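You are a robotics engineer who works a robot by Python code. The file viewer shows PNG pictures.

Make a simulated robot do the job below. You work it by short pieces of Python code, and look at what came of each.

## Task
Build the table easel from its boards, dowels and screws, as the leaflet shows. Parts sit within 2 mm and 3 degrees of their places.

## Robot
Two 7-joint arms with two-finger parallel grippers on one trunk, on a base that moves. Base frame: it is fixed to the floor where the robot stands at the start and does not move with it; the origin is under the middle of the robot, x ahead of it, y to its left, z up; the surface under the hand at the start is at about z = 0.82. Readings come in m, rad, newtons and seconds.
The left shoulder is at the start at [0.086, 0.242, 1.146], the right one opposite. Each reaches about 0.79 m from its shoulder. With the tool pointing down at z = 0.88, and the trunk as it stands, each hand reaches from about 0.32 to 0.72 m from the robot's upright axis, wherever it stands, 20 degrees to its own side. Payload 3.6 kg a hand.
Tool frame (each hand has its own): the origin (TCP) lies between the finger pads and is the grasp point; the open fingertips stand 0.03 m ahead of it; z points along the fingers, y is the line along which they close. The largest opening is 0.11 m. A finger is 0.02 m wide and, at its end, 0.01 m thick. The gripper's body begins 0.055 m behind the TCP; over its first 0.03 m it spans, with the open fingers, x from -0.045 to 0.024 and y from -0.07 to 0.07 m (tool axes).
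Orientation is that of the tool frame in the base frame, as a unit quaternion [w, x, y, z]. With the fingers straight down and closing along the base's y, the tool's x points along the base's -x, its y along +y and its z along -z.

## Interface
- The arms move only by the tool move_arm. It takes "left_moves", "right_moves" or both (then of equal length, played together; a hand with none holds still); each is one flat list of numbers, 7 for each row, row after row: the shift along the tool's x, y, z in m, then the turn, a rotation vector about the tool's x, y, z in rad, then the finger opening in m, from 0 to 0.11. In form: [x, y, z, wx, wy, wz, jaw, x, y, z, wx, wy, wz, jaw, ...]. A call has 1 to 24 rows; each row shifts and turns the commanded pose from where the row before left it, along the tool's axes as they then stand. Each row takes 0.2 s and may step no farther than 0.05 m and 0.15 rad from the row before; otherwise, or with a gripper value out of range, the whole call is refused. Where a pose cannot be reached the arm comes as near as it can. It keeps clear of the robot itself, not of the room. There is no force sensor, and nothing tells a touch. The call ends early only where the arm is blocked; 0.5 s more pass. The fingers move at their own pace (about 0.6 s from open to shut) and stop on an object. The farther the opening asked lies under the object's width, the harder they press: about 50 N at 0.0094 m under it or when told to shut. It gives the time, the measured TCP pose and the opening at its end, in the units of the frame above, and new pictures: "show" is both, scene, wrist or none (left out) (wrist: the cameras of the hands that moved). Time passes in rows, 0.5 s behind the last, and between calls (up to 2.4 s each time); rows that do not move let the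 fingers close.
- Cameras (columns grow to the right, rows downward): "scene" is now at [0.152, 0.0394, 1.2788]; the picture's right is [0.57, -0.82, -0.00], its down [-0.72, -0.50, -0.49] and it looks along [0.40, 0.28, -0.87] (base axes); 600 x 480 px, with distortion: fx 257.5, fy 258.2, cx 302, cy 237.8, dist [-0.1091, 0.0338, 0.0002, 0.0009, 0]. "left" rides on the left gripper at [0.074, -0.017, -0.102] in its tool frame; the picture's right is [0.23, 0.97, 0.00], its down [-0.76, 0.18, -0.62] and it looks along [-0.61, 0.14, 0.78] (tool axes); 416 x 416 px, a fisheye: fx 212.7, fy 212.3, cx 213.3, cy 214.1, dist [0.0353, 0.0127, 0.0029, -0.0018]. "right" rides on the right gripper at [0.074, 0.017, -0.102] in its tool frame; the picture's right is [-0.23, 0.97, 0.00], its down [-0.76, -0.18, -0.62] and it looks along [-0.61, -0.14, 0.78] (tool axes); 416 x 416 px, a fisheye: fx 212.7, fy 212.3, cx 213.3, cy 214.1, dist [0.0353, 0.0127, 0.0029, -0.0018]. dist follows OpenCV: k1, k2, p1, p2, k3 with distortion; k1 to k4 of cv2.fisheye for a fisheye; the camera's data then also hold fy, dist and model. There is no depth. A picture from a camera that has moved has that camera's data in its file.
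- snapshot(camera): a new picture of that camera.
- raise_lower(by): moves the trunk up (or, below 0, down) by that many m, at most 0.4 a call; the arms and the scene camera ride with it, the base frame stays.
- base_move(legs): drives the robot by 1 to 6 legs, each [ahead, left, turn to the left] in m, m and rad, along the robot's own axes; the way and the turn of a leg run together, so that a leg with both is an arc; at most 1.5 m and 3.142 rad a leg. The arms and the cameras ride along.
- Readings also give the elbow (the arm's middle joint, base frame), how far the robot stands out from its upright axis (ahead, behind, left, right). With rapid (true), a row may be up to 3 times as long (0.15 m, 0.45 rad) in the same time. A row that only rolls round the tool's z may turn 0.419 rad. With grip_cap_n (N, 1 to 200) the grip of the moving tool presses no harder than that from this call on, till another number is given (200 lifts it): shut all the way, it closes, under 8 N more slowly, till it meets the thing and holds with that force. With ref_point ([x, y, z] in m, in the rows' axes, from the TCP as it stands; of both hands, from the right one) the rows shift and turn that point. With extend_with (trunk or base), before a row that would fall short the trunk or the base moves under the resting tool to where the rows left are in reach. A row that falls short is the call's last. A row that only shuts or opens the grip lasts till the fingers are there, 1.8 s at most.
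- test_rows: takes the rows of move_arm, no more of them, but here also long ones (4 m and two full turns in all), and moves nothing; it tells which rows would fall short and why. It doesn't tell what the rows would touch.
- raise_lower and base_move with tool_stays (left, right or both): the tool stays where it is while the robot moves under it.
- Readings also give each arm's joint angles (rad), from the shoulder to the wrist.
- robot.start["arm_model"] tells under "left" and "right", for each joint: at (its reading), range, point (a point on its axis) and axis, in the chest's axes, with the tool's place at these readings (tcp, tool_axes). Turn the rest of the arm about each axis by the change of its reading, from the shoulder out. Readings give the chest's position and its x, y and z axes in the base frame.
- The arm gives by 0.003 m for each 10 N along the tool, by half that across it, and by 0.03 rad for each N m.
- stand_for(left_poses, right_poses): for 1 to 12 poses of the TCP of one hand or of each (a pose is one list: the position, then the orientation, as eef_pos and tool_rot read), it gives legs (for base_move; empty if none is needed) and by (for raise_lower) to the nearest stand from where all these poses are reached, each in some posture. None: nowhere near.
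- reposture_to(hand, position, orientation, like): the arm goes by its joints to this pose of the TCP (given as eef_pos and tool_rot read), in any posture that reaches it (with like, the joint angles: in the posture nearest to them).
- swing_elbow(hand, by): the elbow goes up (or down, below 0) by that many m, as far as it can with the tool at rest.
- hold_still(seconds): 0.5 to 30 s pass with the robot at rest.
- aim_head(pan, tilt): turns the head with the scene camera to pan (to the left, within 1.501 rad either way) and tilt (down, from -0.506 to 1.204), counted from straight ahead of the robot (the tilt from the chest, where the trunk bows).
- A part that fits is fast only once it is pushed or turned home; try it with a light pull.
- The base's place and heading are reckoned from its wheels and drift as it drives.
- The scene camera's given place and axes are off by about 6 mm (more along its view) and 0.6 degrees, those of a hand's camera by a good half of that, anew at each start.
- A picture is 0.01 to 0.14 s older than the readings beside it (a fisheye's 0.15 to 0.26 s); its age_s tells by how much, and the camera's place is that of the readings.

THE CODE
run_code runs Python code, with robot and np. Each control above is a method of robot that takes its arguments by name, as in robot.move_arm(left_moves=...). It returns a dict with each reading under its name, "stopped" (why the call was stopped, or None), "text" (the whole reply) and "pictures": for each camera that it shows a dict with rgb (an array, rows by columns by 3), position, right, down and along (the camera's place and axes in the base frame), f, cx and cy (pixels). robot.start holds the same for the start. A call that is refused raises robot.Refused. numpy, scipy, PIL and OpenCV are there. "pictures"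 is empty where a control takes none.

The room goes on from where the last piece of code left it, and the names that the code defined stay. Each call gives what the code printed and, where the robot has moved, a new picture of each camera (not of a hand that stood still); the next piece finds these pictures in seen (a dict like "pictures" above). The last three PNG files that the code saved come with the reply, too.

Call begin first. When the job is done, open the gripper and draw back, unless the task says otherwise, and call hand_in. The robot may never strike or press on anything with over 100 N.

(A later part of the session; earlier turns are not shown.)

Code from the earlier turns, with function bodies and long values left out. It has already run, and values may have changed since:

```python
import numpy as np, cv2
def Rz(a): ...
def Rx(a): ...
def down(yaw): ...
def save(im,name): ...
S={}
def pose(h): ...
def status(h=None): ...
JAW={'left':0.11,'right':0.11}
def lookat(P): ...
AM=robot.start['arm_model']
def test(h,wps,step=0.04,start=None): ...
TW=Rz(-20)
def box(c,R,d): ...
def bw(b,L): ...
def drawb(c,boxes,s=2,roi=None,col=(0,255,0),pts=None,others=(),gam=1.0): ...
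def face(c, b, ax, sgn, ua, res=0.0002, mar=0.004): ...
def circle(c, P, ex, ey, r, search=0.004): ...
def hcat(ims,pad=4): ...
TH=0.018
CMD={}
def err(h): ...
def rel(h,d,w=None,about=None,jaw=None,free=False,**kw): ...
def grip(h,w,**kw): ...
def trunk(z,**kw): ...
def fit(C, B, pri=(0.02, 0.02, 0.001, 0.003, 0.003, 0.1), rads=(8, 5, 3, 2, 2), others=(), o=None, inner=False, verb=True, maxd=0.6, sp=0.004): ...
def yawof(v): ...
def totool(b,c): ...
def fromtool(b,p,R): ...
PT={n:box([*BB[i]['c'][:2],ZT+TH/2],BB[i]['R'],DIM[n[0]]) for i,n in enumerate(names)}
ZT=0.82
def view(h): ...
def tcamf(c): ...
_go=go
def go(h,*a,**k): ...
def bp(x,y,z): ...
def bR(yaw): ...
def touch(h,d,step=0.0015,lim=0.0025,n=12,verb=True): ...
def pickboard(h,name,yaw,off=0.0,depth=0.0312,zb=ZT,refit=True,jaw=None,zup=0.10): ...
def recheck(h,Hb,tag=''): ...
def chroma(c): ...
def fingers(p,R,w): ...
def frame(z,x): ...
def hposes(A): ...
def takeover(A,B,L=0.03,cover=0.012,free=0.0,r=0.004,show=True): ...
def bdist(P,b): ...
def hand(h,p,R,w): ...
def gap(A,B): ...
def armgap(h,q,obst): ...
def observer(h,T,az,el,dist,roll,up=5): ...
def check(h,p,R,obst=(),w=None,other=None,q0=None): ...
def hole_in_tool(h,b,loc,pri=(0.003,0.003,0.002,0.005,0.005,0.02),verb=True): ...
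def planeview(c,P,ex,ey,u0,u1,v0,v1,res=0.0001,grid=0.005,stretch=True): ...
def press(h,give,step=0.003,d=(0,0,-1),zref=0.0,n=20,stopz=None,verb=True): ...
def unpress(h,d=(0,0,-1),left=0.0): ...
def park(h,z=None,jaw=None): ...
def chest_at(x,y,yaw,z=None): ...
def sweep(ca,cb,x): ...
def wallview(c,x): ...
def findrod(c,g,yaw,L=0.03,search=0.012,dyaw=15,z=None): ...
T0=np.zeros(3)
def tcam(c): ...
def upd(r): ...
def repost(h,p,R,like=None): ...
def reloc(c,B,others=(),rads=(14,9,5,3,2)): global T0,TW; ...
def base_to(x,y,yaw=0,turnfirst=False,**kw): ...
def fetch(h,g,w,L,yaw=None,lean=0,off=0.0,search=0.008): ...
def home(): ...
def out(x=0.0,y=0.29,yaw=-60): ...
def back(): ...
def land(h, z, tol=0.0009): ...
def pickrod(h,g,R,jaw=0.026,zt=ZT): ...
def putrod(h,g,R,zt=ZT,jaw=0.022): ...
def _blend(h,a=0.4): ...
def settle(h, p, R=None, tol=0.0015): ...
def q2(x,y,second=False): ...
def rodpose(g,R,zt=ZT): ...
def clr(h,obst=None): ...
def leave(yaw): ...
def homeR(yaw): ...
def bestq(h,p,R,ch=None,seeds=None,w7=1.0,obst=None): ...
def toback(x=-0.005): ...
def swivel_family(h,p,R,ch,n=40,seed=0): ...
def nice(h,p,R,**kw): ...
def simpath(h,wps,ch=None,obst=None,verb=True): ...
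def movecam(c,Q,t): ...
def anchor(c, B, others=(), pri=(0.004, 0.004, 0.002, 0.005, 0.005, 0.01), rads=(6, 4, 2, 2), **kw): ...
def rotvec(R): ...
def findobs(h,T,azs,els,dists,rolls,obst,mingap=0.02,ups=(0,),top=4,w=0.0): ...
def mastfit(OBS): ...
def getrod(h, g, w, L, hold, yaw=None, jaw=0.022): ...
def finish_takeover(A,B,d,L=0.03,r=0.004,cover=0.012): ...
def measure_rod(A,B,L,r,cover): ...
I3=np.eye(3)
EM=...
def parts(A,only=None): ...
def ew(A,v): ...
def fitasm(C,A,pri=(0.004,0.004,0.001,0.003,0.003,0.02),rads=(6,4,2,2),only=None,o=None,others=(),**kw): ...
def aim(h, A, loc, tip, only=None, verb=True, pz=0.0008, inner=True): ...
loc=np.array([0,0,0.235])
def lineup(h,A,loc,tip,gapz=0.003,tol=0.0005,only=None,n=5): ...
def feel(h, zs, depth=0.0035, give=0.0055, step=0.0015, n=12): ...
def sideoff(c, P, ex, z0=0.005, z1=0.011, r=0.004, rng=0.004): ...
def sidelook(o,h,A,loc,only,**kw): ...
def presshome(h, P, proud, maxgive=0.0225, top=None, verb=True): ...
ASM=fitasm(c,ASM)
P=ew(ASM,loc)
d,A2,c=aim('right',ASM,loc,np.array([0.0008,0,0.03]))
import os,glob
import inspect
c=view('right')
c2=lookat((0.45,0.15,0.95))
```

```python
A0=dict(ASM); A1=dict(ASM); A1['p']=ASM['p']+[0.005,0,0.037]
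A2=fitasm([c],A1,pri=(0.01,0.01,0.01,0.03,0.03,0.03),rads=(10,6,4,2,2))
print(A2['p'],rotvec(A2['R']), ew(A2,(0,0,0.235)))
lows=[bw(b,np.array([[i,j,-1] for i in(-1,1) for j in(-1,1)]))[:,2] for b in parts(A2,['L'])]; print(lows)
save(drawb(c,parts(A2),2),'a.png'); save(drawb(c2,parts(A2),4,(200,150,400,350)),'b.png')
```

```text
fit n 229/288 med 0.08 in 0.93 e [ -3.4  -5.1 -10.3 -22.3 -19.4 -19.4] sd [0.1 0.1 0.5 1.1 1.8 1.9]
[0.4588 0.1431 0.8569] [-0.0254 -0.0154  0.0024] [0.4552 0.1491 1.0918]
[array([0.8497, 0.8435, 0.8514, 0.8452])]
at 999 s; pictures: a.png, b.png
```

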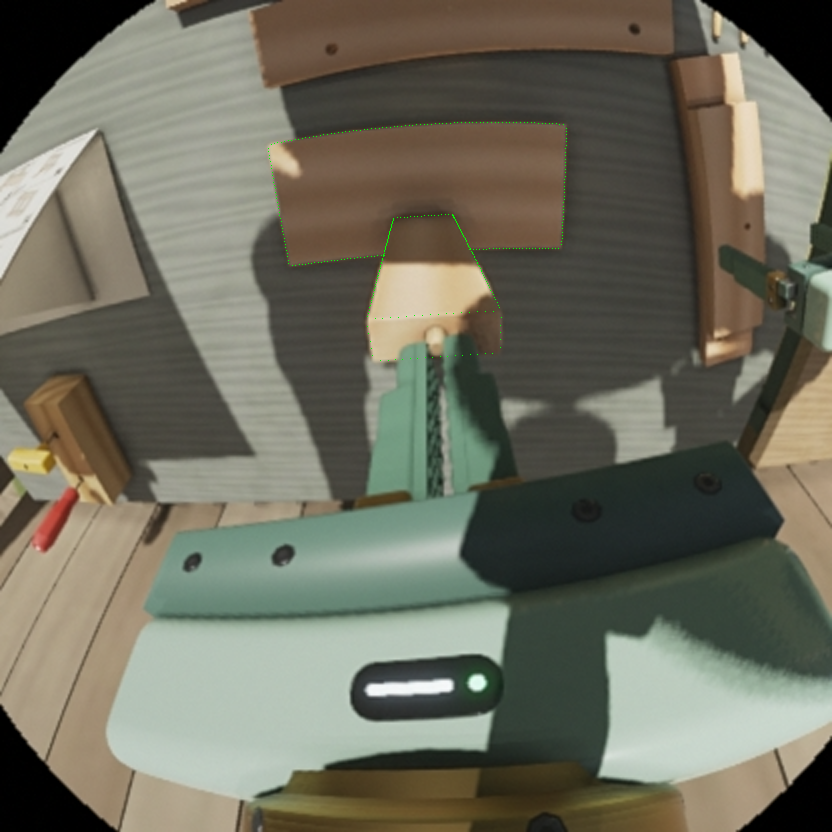

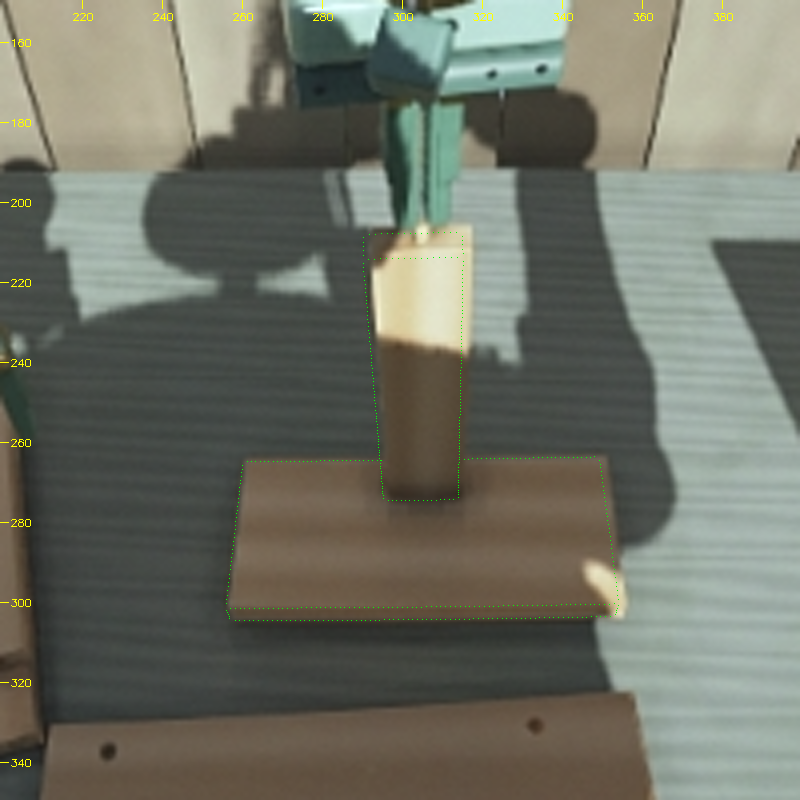

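```python
rel('right',(0,0,-0.022),step=0.006,hold=1); print(pose('right')[0],err('right')[0],S['right_width'])
for i in range(6):
    rel('right',(0,0,-0.002),hold=1); print(pose('right')[0],err('right')[0]*1e3,S['right_width'])
    if err('right')[0][2]>0.0018: break
c=view('right'); A2=fitasm([c],dict(A2,p=A2['p']-[0,0,0.028]),pri=(0.01,0.01,0.01,0.03,0.03,0.03),rads=(10,6,4,2,2)); print(A2['p'],rotvec(A2['R']))
save(drawb(c,parts(A2),2),'a.png')
```

```text
[0.4616 0.1503 1.1119] [0.0003 0.0005 0.0021] 0.0043
[0.4592 0.1509 1.1084] [-2.0897  1.1129  0.58  ] 0.0043
[0.4601 0.1505 1.1072] [-1.1789  0.6881  1.38  ] 0.0042
[0.4613 0.1496 1.1054] [-0.0227 -0.2463  1.58  ] 0.0042
[0.4616 0.1497 1.1051] [ 0.3266 -0.1567  3.28  ] 0.0042
  fit n 231/289 med 0.08 in 0.94 e [ 1.4  4.2  2.1 23.2  5.8 -2.6] sd [0.1 0.1 0.5 1.  1.7 1.9]
[0.4599 0.1487 0.8309] [-0.0022 -0.0096 -0.0003]
at 1002 s; pictures: scene, right, a.png
```

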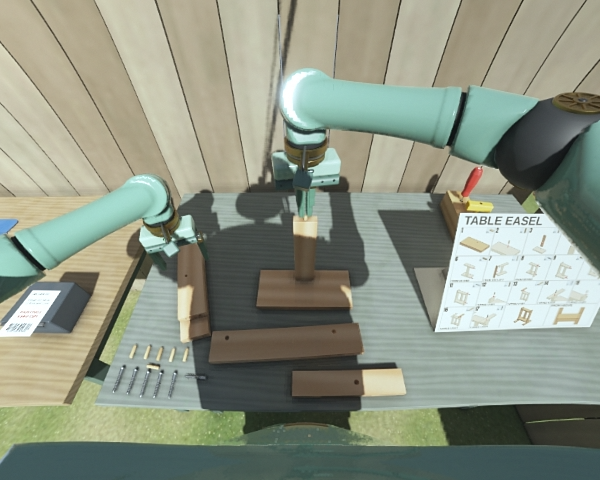

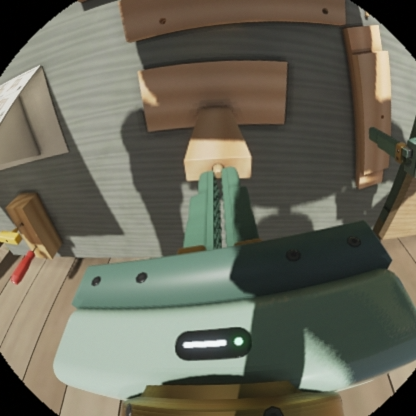

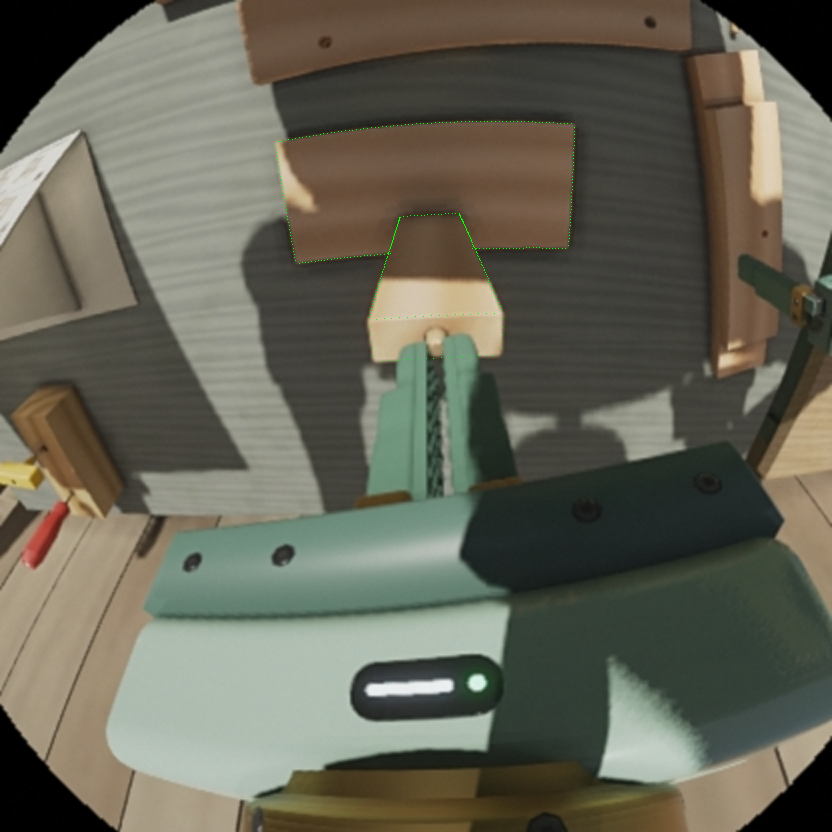

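```python
rel('right',(0,0,0.0015),hold=1)
print(grip('right',0.025))
rel('right',(0,0,0.03),step=0.01,hold=2,free=True)
c=view('right'); A2=fitasm([c],A2,pri=(0.004,0.004,0.002,0.01,0.01,0.02),rads=(6,4,2,2)); print(A2['p'],rotvec(A2['R']))
save(drawb(c,parts(A2),4,(140,80,300,240)),'a.png')
status()
```

```text
0.0253
  fit n 236/291 med 0.09 in 0.94 e [ 0.8 -1.1 -2.1 -1.2 10.5  1.8] sd [0.1 0.1 0.6 1.2 1.8 2. ]
[0.46   0.1476 0.8286] [-0.0035  0.0009  0.0015]
left p [0.4505 0.4489 0.9476] x [-0.951 -0.31   0.001] z [-0.002  0.002 -1.   ] w 0.0958 q [ 1.04  0.81 -1.19  1.5   1.73 -1.78  1.5 ] elb [0.2024 0.5995 1.1748]
right p [0.4608 0.1497 1.1349] x [-0.985 -0.174  0.004] z [-0.004  0.    -1.   ] w 0.0253 q [ 1.76  0.11 -1.67  1.26  2.3  -1.85  1.55] elb [ 0.3144 -0.097   1.3315]
t 1004.6 base [-0.0418  0.1483 -0.0017] chest [-0.0164  0.1483  1.2999] stopped None
at 1005 s; pictures: scene, right, a.png
```

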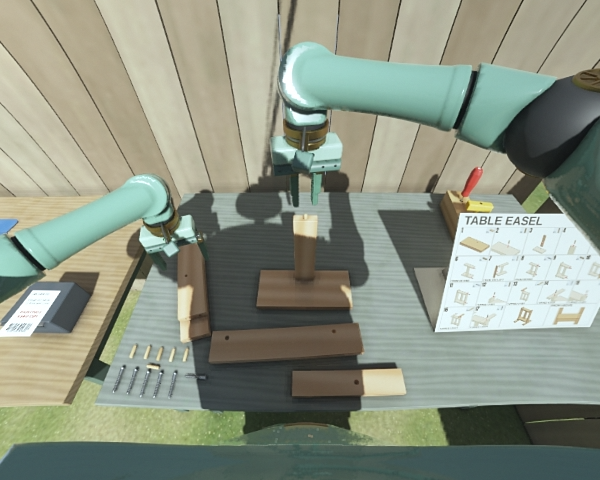

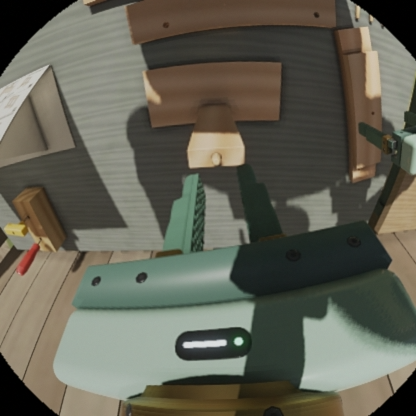

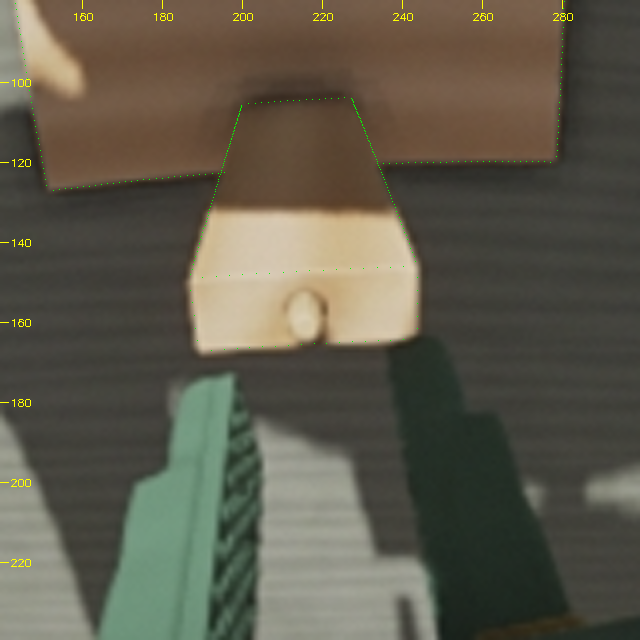

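```python
ASM=dict(p=np.array([0.460,0.1476,0.829]),R=Rz(np.degrees(rotvec(A2['R'])[2])),has=['L','M']); PT['L']=parts(ASM,['L'])[0]; print(ASM)
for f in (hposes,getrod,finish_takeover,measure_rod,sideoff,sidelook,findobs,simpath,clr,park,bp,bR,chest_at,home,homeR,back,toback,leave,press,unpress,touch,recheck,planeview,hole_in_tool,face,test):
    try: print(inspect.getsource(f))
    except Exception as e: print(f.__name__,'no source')
```

```text
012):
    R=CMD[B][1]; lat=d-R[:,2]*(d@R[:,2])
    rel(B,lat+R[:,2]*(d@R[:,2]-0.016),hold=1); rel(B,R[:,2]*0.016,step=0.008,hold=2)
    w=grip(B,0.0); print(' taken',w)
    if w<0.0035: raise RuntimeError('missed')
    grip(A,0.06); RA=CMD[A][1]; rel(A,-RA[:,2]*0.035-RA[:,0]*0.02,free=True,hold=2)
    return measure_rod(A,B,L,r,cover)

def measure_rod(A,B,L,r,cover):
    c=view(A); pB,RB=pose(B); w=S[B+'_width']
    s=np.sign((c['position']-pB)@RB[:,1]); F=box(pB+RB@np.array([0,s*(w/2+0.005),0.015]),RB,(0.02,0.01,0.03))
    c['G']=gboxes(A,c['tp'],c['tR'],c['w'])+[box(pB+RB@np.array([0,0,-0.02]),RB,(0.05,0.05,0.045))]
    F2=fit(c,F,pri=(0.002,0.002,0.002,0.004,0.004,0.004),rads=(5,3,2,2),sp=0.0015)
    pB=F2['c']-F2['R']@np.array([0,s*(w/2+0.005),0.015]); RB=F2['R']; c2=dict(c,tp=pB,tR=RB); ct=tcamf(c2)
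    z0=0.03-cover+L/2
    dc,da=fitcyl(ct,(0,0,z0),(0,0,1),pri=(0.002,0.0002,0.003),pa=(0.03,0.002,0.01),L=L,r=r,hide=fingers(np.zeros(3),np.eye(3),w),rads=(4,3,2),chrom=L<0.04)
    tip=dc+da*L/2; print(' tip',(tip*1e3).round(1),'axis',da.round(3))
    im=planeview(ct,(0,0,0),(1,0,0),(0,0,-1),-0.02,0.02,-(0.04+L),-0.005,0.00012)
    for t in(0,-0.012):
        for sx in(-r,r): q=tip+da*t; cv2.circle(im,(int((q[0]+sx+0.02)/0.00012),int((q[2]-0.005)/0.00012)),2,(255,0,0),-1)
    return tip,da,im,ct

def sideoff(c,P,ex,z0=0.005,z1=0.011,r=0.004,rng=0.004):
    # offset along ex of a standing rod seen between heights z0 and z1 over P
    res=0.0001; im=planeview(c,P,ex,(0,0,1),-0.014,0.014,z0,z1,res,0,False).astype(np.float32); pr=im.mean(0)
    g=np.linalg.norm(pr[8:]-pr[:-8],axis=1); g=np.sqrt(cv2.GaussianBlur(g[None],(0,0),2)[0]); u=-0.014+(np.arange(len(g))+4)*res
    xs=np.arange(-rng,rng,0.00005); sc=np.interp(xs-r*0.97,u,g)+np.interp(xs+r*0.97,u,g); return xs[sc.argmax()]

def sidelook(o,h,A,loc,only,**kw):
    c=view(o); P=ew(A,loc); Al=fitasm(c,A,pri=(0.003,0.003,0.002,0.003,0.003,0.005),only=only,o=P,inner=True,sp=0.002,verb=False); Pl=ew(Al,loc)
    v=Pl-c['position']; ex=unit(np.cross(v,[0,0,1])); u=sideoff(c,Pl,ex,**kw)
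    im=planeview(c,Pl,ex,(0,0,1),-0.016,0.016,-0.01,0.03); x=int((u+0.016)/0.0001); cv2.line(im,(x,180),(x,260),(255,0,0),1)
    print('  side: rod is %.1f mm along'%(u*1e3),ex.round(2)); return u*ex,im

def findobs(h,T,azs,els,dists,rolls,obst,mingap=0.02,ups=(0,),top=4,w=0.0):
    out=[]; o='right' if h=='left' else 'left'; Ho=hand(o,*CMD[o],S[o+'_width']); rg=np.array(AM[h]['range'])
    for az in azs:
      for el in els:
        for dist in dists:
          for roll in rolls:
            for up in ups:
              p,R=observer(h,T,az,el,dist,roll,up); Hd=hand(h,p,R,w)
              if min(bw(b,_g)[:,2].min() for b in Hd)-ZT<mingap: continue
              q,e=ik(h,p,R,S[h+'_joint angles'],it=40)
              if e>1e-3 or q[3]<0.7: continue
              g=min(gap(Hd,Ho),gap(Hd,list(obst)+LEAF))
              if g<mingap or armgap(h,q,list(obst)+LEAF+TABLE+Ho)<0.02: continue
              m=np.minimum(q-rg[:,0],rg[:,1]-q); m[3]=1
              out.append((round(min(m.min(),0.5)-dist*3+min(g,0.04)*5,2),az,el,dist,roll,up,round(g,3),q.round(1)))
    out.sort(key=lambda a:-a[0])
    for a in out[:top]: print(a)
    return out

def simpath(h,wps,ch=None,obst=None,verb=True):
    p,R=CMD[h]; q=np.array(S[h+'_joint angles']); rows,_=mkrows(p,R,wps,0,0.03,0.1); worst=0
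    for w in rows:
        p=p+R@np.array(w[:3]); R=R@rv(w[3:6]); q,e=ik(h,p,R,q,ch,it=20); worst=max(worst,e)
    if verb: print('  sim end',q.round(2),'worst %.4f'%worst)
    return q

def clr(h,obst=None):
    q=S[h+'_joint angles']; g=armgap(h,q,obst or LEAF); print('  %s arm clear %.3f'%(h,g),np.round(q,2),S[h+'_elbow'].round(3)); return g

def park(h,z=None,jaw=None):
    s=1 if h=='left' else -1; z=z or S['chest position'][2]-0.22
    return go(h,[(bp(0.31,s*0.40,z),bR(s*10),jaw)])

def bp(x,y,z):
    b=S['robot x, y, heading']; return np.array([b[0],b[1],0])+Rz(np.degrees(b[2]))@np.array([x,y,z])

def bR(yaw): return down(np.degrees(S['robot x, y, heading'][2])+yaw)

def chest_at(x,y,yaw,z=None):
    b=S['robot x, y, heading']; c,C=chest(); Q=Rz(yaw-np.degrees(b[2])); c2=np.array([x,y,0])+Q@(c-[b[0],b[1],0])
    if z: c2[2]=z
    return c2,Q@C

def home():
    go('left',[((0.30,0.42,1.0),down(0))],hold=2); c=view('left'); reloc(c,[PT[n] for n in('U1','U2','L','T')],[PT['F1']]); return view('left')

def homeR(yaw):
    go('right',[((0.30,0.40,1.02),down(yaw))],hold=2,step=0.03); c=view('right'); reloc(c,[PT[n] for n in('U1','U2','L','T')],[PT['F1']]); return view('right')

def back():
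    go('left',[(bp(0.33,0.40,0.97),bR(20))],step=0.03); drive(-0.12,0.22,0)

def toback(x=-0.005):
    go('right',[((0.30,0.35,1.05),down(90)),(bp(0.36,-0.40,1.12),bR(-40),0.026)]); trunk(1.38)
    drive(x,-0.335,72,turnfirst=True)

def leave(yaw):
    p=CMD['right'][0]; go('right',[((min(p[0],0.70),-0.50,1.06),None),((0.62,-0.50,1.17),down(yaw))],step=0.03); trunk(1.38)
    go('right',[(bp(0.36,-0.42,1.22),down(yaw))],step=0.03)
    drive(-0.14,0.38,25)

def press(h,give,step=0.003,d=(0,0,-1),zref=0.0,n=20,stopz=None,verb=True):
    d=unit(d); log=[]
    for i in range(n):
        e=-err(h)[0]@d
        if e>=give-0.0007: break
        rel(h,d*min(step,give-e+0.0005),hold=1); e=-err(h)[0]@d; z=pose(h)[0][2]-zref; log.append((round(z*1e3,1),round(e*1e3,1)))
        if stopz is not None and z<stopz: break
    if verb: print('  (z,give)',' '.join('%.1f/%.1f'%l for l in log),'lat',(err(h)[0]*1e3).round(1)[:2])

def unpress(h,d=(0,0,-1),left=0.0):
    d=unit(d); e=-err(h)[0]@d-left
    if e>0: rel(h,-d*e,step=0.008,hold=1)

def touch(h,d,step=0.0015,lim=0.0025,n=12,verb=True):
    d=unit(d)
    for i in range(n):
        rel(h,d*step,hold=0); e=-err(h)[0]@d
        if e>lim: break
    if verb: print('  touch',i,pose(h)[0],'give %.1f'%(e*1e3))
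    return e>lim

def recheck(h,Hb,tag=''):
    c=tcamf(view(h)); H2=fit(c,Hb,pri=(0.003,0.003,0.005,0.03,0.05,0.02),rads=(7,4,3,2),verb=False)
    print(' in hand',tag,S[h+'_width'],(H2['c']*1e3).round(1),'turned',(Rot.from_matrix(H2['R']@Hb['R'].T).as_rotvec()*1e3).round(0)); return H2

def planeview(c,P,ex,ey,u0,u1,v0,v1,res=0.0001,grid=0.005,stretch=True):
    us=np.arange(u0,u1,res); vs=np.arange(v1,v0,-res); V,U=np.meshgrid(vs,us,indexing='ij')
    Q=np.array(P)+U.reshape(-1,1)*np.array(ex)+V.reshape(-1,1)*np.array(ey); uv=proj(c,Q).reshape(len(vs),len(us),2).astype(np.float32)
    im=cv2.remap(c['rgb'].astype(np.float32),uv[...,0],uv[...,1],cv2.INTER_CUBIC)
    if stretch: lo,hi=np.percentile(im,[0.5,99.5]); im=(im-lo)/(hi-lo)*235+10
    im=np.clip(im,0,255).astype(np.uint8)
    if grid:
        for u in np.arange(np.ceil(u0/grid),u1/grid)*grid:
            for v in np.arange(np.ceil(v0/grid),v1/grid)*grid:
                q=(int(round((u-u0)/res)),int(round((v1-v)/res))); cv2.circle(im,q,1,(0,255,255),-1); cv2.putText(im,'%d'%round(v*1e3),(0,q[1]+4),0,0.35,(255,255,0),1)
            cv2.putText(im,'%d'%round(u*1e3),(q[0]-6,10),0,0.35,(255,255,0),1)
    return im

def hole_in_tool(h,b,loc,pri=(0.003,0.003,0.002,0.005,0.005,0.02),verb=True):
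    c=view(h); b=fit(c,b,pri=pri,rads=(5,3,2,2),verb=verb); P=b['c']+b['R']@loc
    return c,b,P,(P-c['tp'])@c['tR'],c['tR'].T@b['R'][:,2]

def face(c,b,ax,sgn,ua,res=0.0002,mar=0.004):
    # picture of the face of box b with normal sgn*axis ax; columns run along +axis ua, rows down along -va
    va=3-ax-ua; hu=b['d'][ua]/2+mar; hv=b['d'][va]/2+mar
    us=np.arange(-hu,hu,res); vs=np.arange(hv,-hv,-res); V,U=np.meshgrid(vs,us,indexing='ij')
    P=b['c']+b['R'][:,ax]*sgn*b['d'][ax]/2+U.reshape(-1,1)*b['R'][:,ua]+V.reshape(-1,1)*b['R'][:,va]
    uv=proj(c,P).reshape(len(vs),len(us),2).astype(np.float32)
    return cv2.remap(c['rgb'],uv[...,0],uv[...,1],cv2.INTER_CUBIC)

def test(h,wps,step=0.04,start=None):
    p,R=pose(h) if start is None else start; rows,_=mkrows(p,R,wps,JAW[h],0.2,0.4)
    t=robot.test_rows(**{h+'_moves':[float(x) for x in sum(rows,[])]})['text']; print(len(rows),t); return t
at 1005 s; pictures: none, as the robot has not moved
```

```python
print({k:(v['c'].round(4),round(yawof(v['R'][:,0]),1),v['d']) for k,v in PT.items()})
c=view('left'); B=fit(c,[PT['T'],PT['U2']],pri=(0.004,0.004,0.001,0.003,0.003,0.02)); save(drawb(c,B,2),'a.png')
print(B[0]['c'],yawof(B[0]['R'][:,0]))
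```

```text
{'F1': (array([0.2758, 0.1903, 0.829 ]), -86.3, array([0.24 , 0.05 , 0.018])), 'F2': (array([0.1954, 0.0533, 0.829 ]), -89.3, array([0.24 , 0.05 , 0.018])), 'U1': (array([0.2758, 0.1887, 0.847 ]), -85.8, array([0.343, 0.068, 0.018])), 'U2': (array([0.4561, 0.4622, 0.829 ]), 17.6, array([0.343, 0.068, 0.018])), 'M': (array([ 0.2133, -0.2242,  0.8292]), -80.3, array([0.227, 0.05 , 0.018])), 'L': (array([0.4288, 0.1476, 0.829 ]), 0.1, array([0.109, 0.244, 0.018])), 'T': (array([0.446 , 0.4595, 0.847 ]), 18.3, array([0.2432, 0.0678, 0.018 ]))}
  fit n 186/187 med 0.14 in 0.86 e [  4.7  -0.4   1.3   0.2   2.  -11.3] sd [0.2 0.1 0.4 2.9 2.7 1.2]
[0.4507 0.4591 0.8483] 17.68339784908567
at 1005 s; pictures: a.png
```

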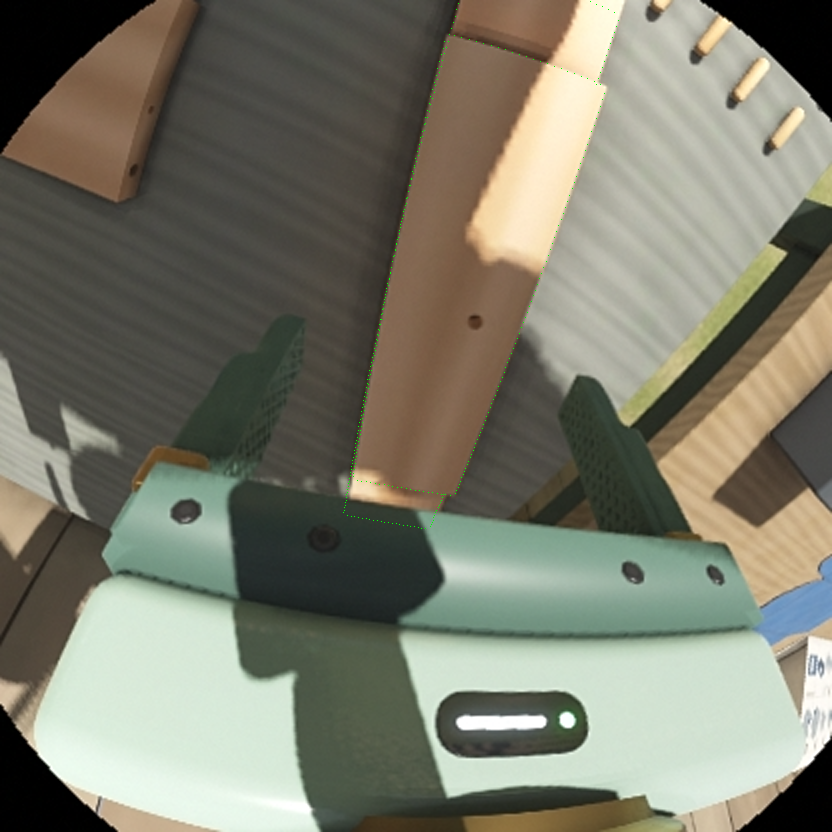

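```python
T0_old=T0.copy(); TW_old=TW.copy()
reloc(c,[PT['T'],PT['U2']],rads=(8,5,3,2))
Q=TW@TW_old.T; t=T0-Q@T0_old; print(rotvec(Q),t)
ASM=dict(p=Q@ASM['p']+t,R=Q@ASM['R'],has=ASM['has']); print(ASM['p'],yawof(ASM['R'][:,0]))
go('right',[((0.42,-0.02,1.19),down(0),0.10)]); trunk(1.40); status()
H=np.array([0.35,0.148,1.16]); RL=Rx(-90)@down(0); RR=Rx(90)@down(0)
simpath('left',[((0.42,0.45,1.0),down(18)),((0.33,0.30,1.16),Rx(-45)@down(0)),(H+[-0.033,0.022,0],RL)])
simpath('right',[((0.35,-0.02,1.19),Rx(45)@down(0)),(H+[0,-0.08,0],RR),(H+[0,-0.008,0],RR)])
print(np.array(AM['left']['range']).T)
```

```text
fit n 186/187 med 0.15 in 0.86 e [  4.7  -0.4   1.4   0.1   1.  -11.5] sd [0.2 0.1 0.4 2.  1.9 1.2]
[0.     0.     0.0115] [ 0.0006 -0.0048  0.    ]
[0.4589 0.1481 0.829 ] 0.7443847505471711
left p [0.4443 0.4496 1.0462] x [-0.947 -0.321  0.004] z [-0.004 -0.    -1.   ] w 0.0958 q [ 1.03  0.77 -1.21  1.43  1.74 -1.77  1.47] elb [0.194  0.5841 1.2765]
right p [ 0.4202 -0.0202  1.289 ] x [-1.    -0.004 -0.002] z [ 0.002 -0.002 -1.   ] w 0.1002 q [ 1.98  0.61 -1.84  1.68  2.44 -1.81  1.59] elb [ 0.2469 -0.25    1.4956]
t 1008.0 base [-0.0429  0.143   0.0098] chest [-0.0324  0.1433  1.3976] stopped None
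  sim end [ 0.36  0.58 -0.72  1.84  2.38 -0.98  0.42] worst 0.0000
  sim end [ 0.66  0.65 -1.08  1.73  2.68 -0.76  0.12] worst 0.0000
[[-1.1519 -0.4014 -2.5656  0.0349 -2.8623 -2.8623 -3.002 ]
 [ 2.9671  2.5656  2.5656  2.5133  2.8623  2.8623  3.002 ]]
at 1008 s; pictures: scene, right, left
```

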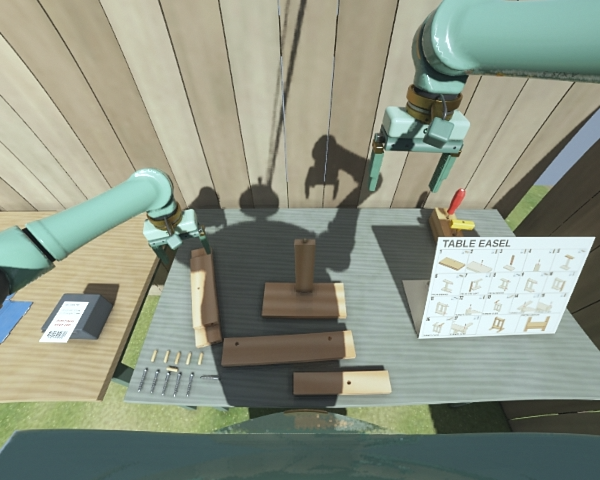

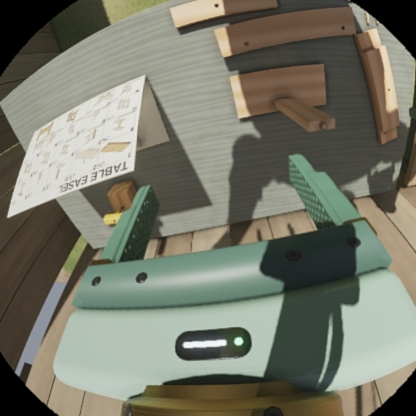

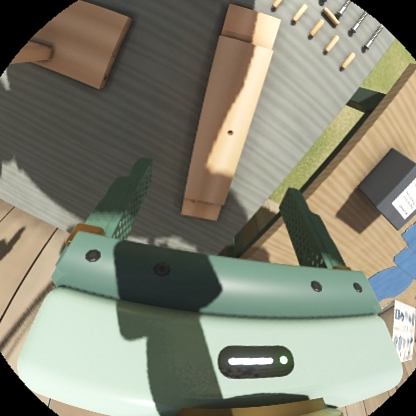

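```python
HbT=pickboard('left','T',18,off=-0.033,depth=0.0315,zb=ZT+TH,zup=0.07)
rel('left',(0,0,0.04),step=0.01,hold=2,free=True); HbT=recheck('left',HbT,'lifted')
c=view('left'); b=fromtool(HbT,c['tp'],c['tR']); P=b['c']+b['R']@[0,0.010,TH/2]
P2,sc,im=circle(c,P,b['R'][:,0],b['R'][:,1],0.004); print('hole local',((P2-b['c'])@b['R']*1e3).round(2),sc)
save(drawb(c,[b],2),'a.png'); save(im,'b.png')
```

```text
fit n 100/100 med 0.07 in 0.99 e [ 0.5 -0.6  1.2  0.2  0.2 -2. ] sd [0.2 0.1 0.4 3.  2.8 1.8]
 at [0.4161 0.448  0.8699] grip 0.0676
 in hand [-32.2  -0.1  22.3]
 in hand lifted 0.0676 [-32.2  -0.1  22.5] turned [-5.  1. -0.]
hole local [-0.1 11.   9. ] 0.3926445543766022
at 1013 s; pictures: scene, left, a.png, b.png
```

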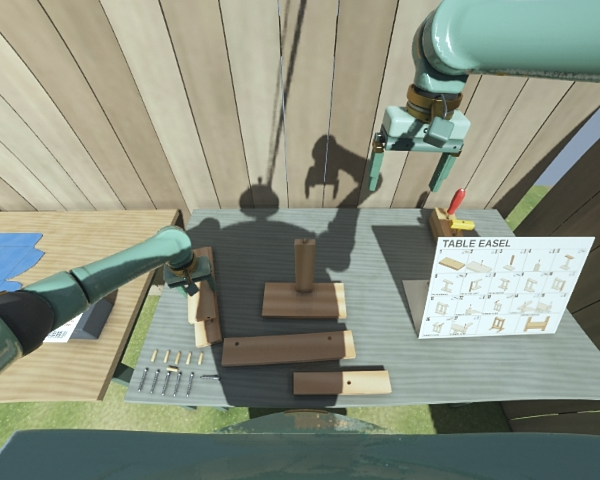

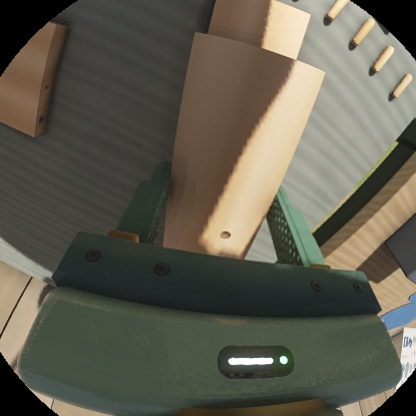

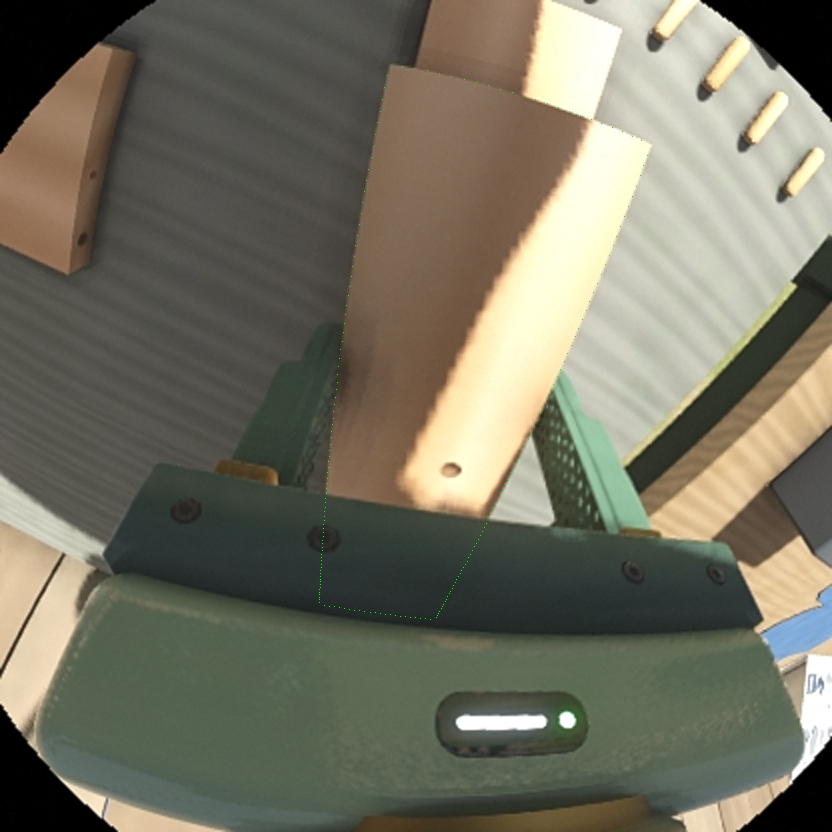

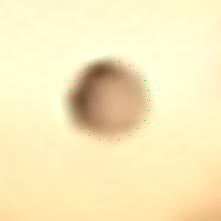

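```python
go('right',[((0.37,-0.03,1.22),Rx(45)@down(0),0.10),(H+[0,-0.12,0],RR)],step=0.03,rstep=0.1)
go('left',[((0.40,0.44,1.02),down(10))],step=0.02,rstep=0.06)
go('left',[((0.34,0.32,1.15),Rx(-45)@down(0)),(H+[-0.032,0.0225,0],RL)],step=0.02,rstep=0.07,hold=3)
HbT=recheck('left',HbT,'at handover'); status()
cr=view('right'); b=fromtool(HbT,*pose('left')); b2=fit(cr,b,pri=(0.004,0.004,0.004,0.02,0.02,0.02),rads=(8,5,3,2,2),inner=True)
print('in right tool',totool(b2,cr)['c']*1e3); print(totool(b2,cr)['R'])
save(drawb(cr,[b2],2),'a.png')
```

```text
in hand at handover 0.0676 [-32.1  -0.2  22.6] turned [-5. -3.  1.]
left p [0.3184 0.1706 1.1602] x [-1.    -0.006  0.004] z [ 0.006 -1.    -0.002] w 0.0676 q [ 0.36  0.57 -0.72  1.83  2.37 -0.98  0.43] elb [0.0916 0.5411 1.1498]
right p [0.3496 0.0295 1.1605] x [-1.    -0.001  0.003] z [-0.001  1.    -0.002] w 0.1002 q [ 0.51  0.86 -0.86  1.72  2.86 -1.07  0.14] elb [ 0.1114 -0.3194  1.2137]
t 1024.8 base [-0.0429  0.143   0.0098] chest [-0.0331  0.1433  1.3999] stopped None
  fit n 110/110 med 0.07 in 0.98 e [ 0.2  0.  -1.5  1.3  5.3  0.3] sd [ 0.3  0.7  0.1 18.7  1.4  7.9]
in right tool [ -0.8386  -1.5965 118.5507]
[[-1.      0.0077  0.0037]
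 [-0.0076 -0.9998  0.019 ]
 [ 0.0039  0.0189  0.9998]]
at 1025 s; pictures: scene, right, left, a.png
```

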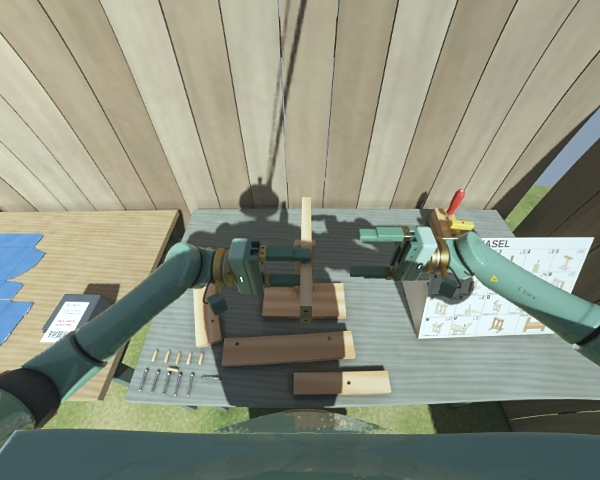

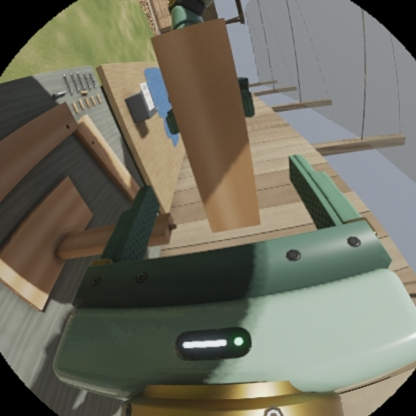

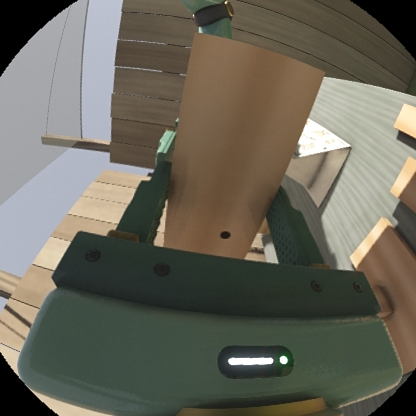

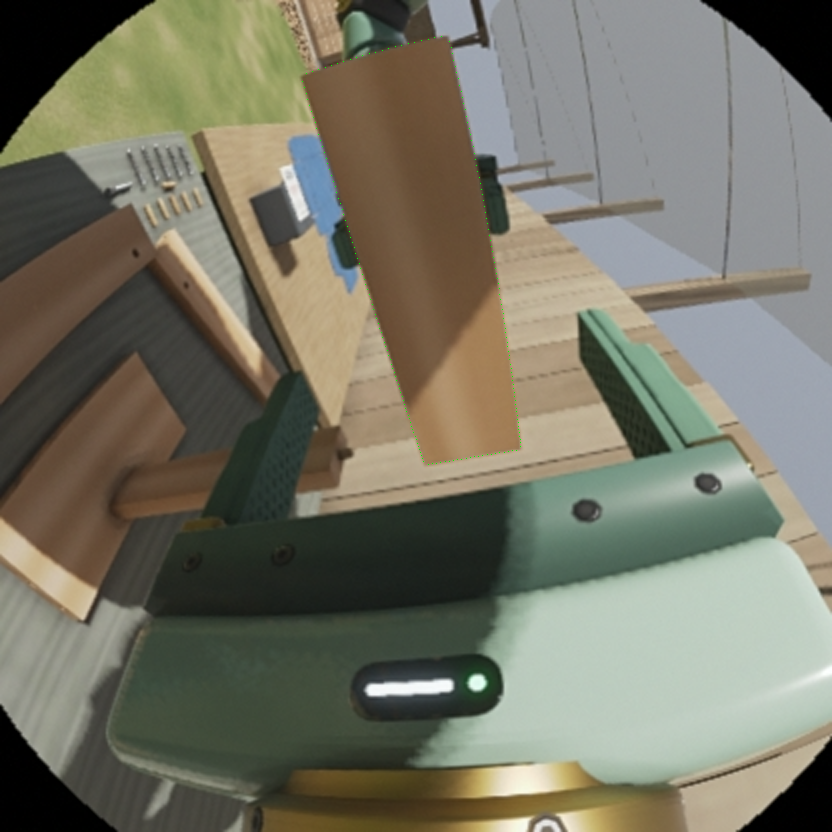

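```python
Rr=CMD['right'][1]
rel('right',Rr@np.array([-0.0015,-0.0016,0.06]),step=0.02,hold=1,free=True)
rel('right',Rr@np.array([0,0,0.0466]),step=0.012,hold=2,free=False)
cr=view('right'); b3=fit(cr,b2,pri=(0.003,0.003,0.003,0.01,0.01,0.01),rads=(6,4,2,2),inner=True); d=totool(b3,cr)['c']; print(d*1e3)
if abs(d[1])>0.0008: rel('right',Rr@np.array([0,d[1],0]),hold=1)
print('grip',grip('right',0.0), err('right'),err('left'))
print(grip('left',0.10)); rel('left',(0,0.06,0),step=0.02,hold=2,free=True)
cl=view('left'); cr=view('right')
bT=fit([cl,cr],b3,pri=(0.003,0.003,0.003,0.01,0.02,0.02),rads=(6,4,2,2),inner=True); HbT=totool(bT,cr); print(HbT['c']*1e3,HbT['R'])
P=bT['c']+bT['R']@[0,0.0105,TH/2]; P2,sc,im=circle(cl,P,bT['R'][:,0],bT['R'][:,1],0.004); print('hole local',((P2-bT['c'])@bT['R']*1e3).round(2),sc)
save(hcat([drawb(cl,[bT],2),drawb(cr,[bT],2)]),'a.png'); save(im,'b.png')
```

```text
fit n 45/45 med 0.08 in 0.98 e [ 0.  -1.1  1.3 -0.2 -3.  -0.9] sd [ 3.   0.4  0.1 10.   2.   5. ]
[ 1.7076  0.2462 11.8535]
grip 0.0677 (array([0.0004, 0.0003, 0.0004]), array([ 0.0027, -0.0037, -0.0007])) (array([ 0.0005, -0.    , -0.0003]), array([0.0015, 0.0038, 0.0021]))
0.0996
  fit n 111/123 med 0.19 in 0.88 e [-2.1 -1.2  1.   3.5  1.5 -1.2] sd [0.2 0.5 0.2 9.8 2.1 6.3]
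[ 5.0931  0.5249 10.2099] [[-0.9999  0.0156  0.0063]
 [-0.0155 -0.9998  0.0161]
 [ 0.0065  0.016   0.9999]]
hole local [ 0.7 11.1  9. ] 0.6569398641586304
at 1032 s; pictures: scene, right, left, a.png, b.png
```

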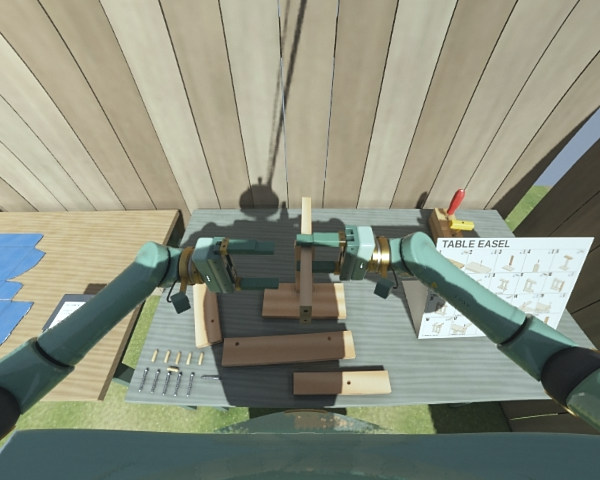

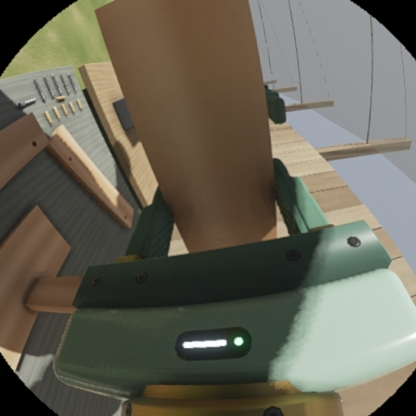

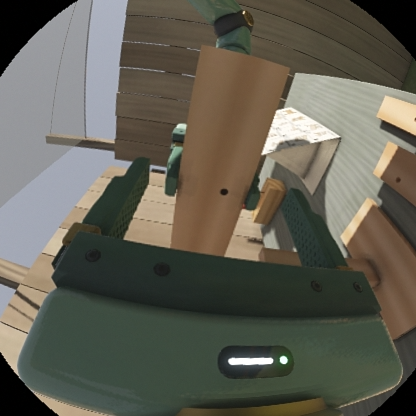

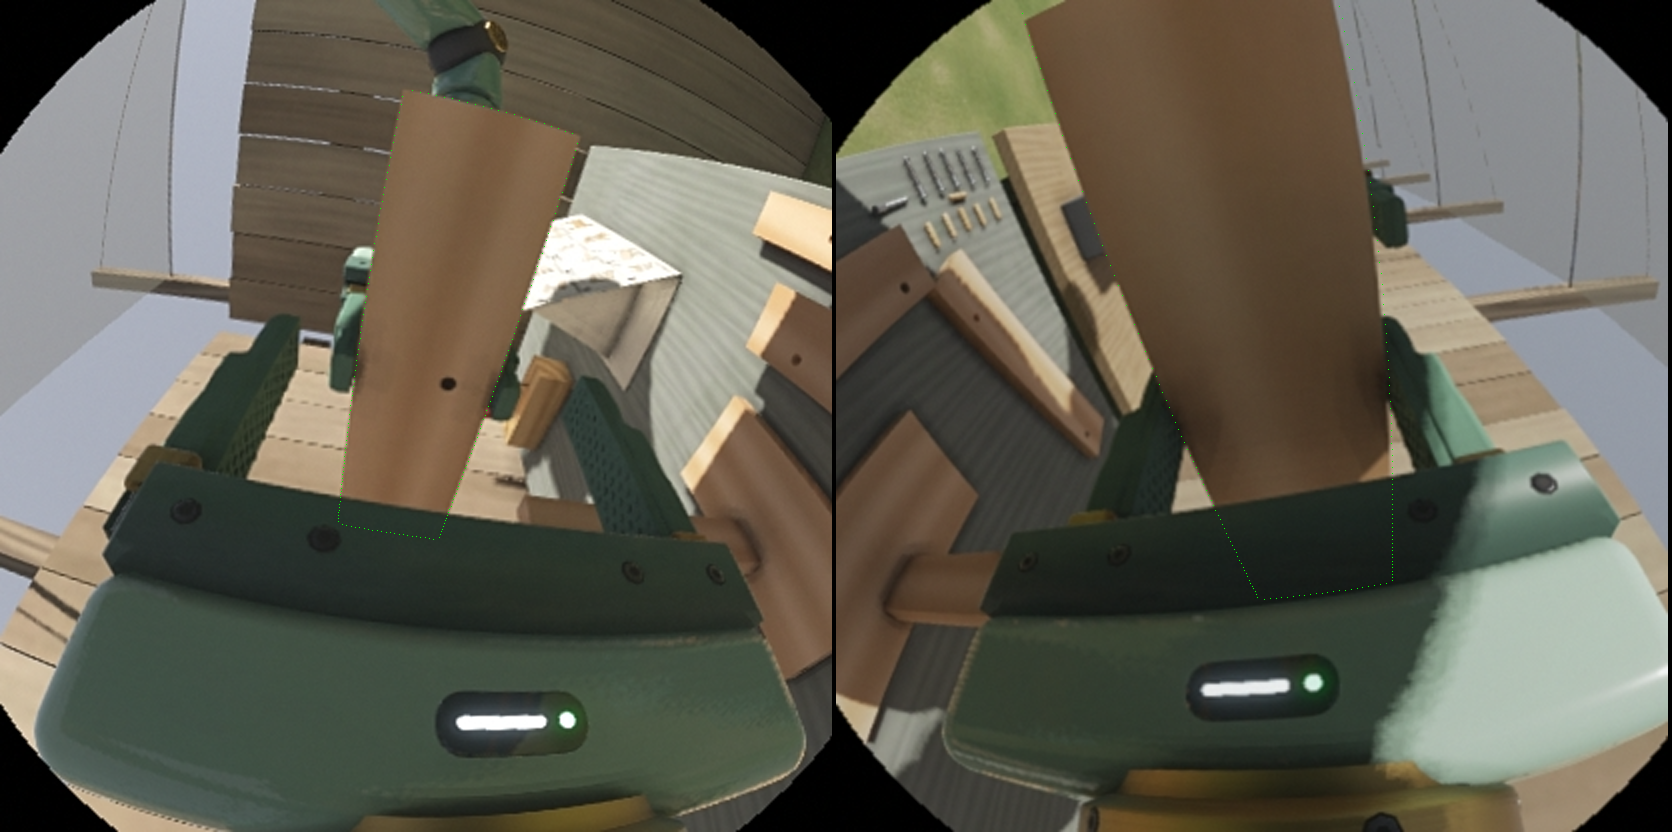

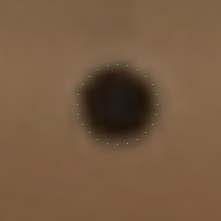

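```python
bl=fit(cl,bT,pri=(0.003,0.003,0.003,0.01,0.02,0.02),rads=(4,2,2),inner=True); P=bl['c']+bl['R']@[0,0.011,TH/2]
P2,sc,im=circle(cl,P,bl['R'][:,0],bl['R'][:,1],0.0038); print('hole local',((P2-bl['c'])@bl['R']*1e3).round(2),sc)
EM['T']=box((-0.011,0,0.244),I3,(0.0678,0.244,TH))
go('left',[((0.32,0.36,1.16),Rx(-60)@down(0),0.0)],step=0.03)
HbT=recheck('right',HbT,'own')
# path of the right hand
wp=[((0.36,0.12,1.17),down(0)),((0.43,0.14,1.15),down(91))]
simpath('right',wp)
go('right',wp,step=0.02,rstep=0.08,hold=3)
HbT=recheck('right',HbT,'over mast'); status()
```

```text
fit n 77/77 med 0.09 in 1.00 e [ 0.1  0.6  0.2  0.2  0.  -5.4] sd [0.2 0.8 0.2 9.9 2.5 9.9]
hole local [ 0.2 11.2  9. ] 0.7439796328544617
 in hand own 0.0677 [ 5.1 -0.1 11.6] turned [-1. -5. -2.]
  sim end [ 1.37  0.16 -1.44  1.35  1.98 -1.98  0.25] worst 0.0003
 in hand over mast 0.0677 [ 5.1 -0.  10.6] turned [ 0. -4.  0.]
left p [0.3208 0.3601 1.1593] x [-1.  0. -0.] z [-0.    -0.866 -0.501] w 0.0 q [ 0.45  1.12 -0.64  1.92  2.45 -1.26  0.65] elb [0.062  0.6621 1.2718]
right p [0.4286 0.1409 1.15  ] x [ 0.016 -1.     0.   ] z [ 0. -0. -1.] w 0.0677 q [ 1.38  0.17 -1.45  1.36  1.99 -1.96  0.25] elb [ 0.2943 -0.1184  1.3357]
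t 1042.1 base [-0.0429  0.143   0.0098] chest [-0.0333  0.1432  1.4004] stopped None
at 1042 s; pictures: scene, right, left
```

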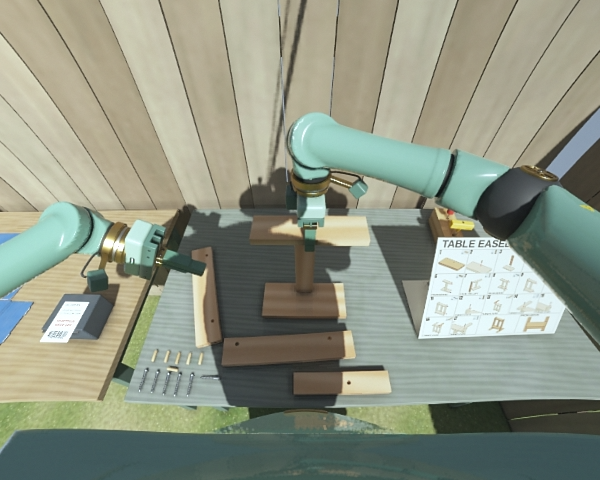

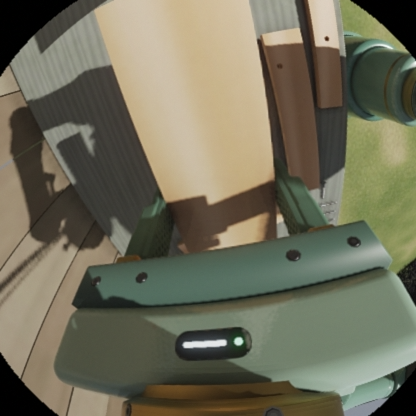

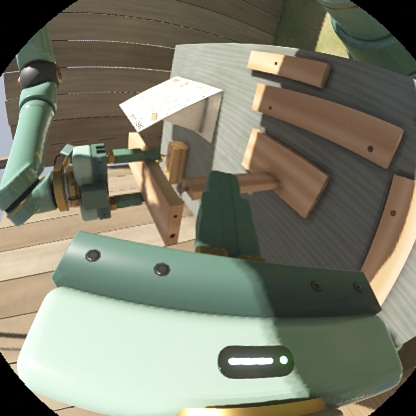

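```python
Ptop=ew(ASM,(0,0,0.235))
def heldgoal(Hb,b):
    # tool pose that puts the held box Hb at b
    R=b['R']@Hb['R'].T; return b['c']-R@Hb['c'],R
print(HbT['R'].round(3))
# T's local axes in the easel frame: x=long, y=to the back, z=down
def Tgoal(A,dz): return box(ew(A,(-0.011,0,0.244+dz)),A['R']@np.array([[0,1,0],[1,0,0],[0,0,-1.]]).T,HbT['d'])
pg,Rg=heldgoal(HbT,Tgoal(ASM,0.020)); print(pg,Rg.round(3))
obst=parts(ASM)+[Tgoal(ASM,0.02),PT['U1'],PT['U2'],PT['F2']]
go('right',[(pg,Rg)],step=0.015,hold=2)
o1=findobs('left',Ptop+[0,0,0.012],(-90,-75),(-12,-5),(0.16,0.19),(-90,-45,0,45,90,180),obst,ups=(0,))
print(); o2=findobs('left',Ptop+[0,0,0.012],(-35,-20),(-12,-5),(0.15,0.18),(-90,-45,0,45,90,180),obst,ups=(0,))
```

```text
[[-1.     0.014 -0.002]
 [-0.014 -1.     0.016]
 [-0.002  0.016  1.   ]]
[0.4475 0.153  1.1036] [[ 0.027 -1.     0.016]
 [-1.    -0.027 -0.002]
 [ 0.002 -0.016 -1.   ]]
(np.float64(-0.26), -75, -5, 0.19, 90, 0, np.float64(0.03), array([ 0.1,  0.3, -0.3,  1.6,  2.3, -1.3, -2.8]))
(np.float64(-0.34), -75, -12, 0.19, 90, 0, np.float64(0.032), array([ 0.1,  0.2, -0.2,  1.4,  2.4, -1.4, -2.9]))
(np.float64(-0.36), -75, -5, 0.19, 180, 0, np.float64(0.025), array([ 0.4,  0.3, -0.6,  0.8,  2.8, -1.4,  1.4]))

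(np.float64(0.08), -35, -12, 0.18, 90, 0, np.float64(0.023), array([ 0.1,  0.3, -1. ,  1.7, -1.9, -0.6,  0.9]))
(np.float64(0.08), -20, -12, 0.18, 90, 0, np.float64(0.025), array([ 0.5,  0.3, -1.5,  1.6, -1. , -1.3,  0.7]))
(np.float64(0.08), -20, -5, 0.18, 90, 0, np.float64(0.023), array([ 0.6,  0.3, -1.6,  1.7, -0.8, -1.4,  0.6]))
(np.float64(0.07), -35, -5, 0.18, 90, 0, np.float64(0.022), array([ 0.1,  0.4, -1. ,  1.8, -1.5, -0.4,  0.4]))
at 1044 s; pictures: scene, right
```

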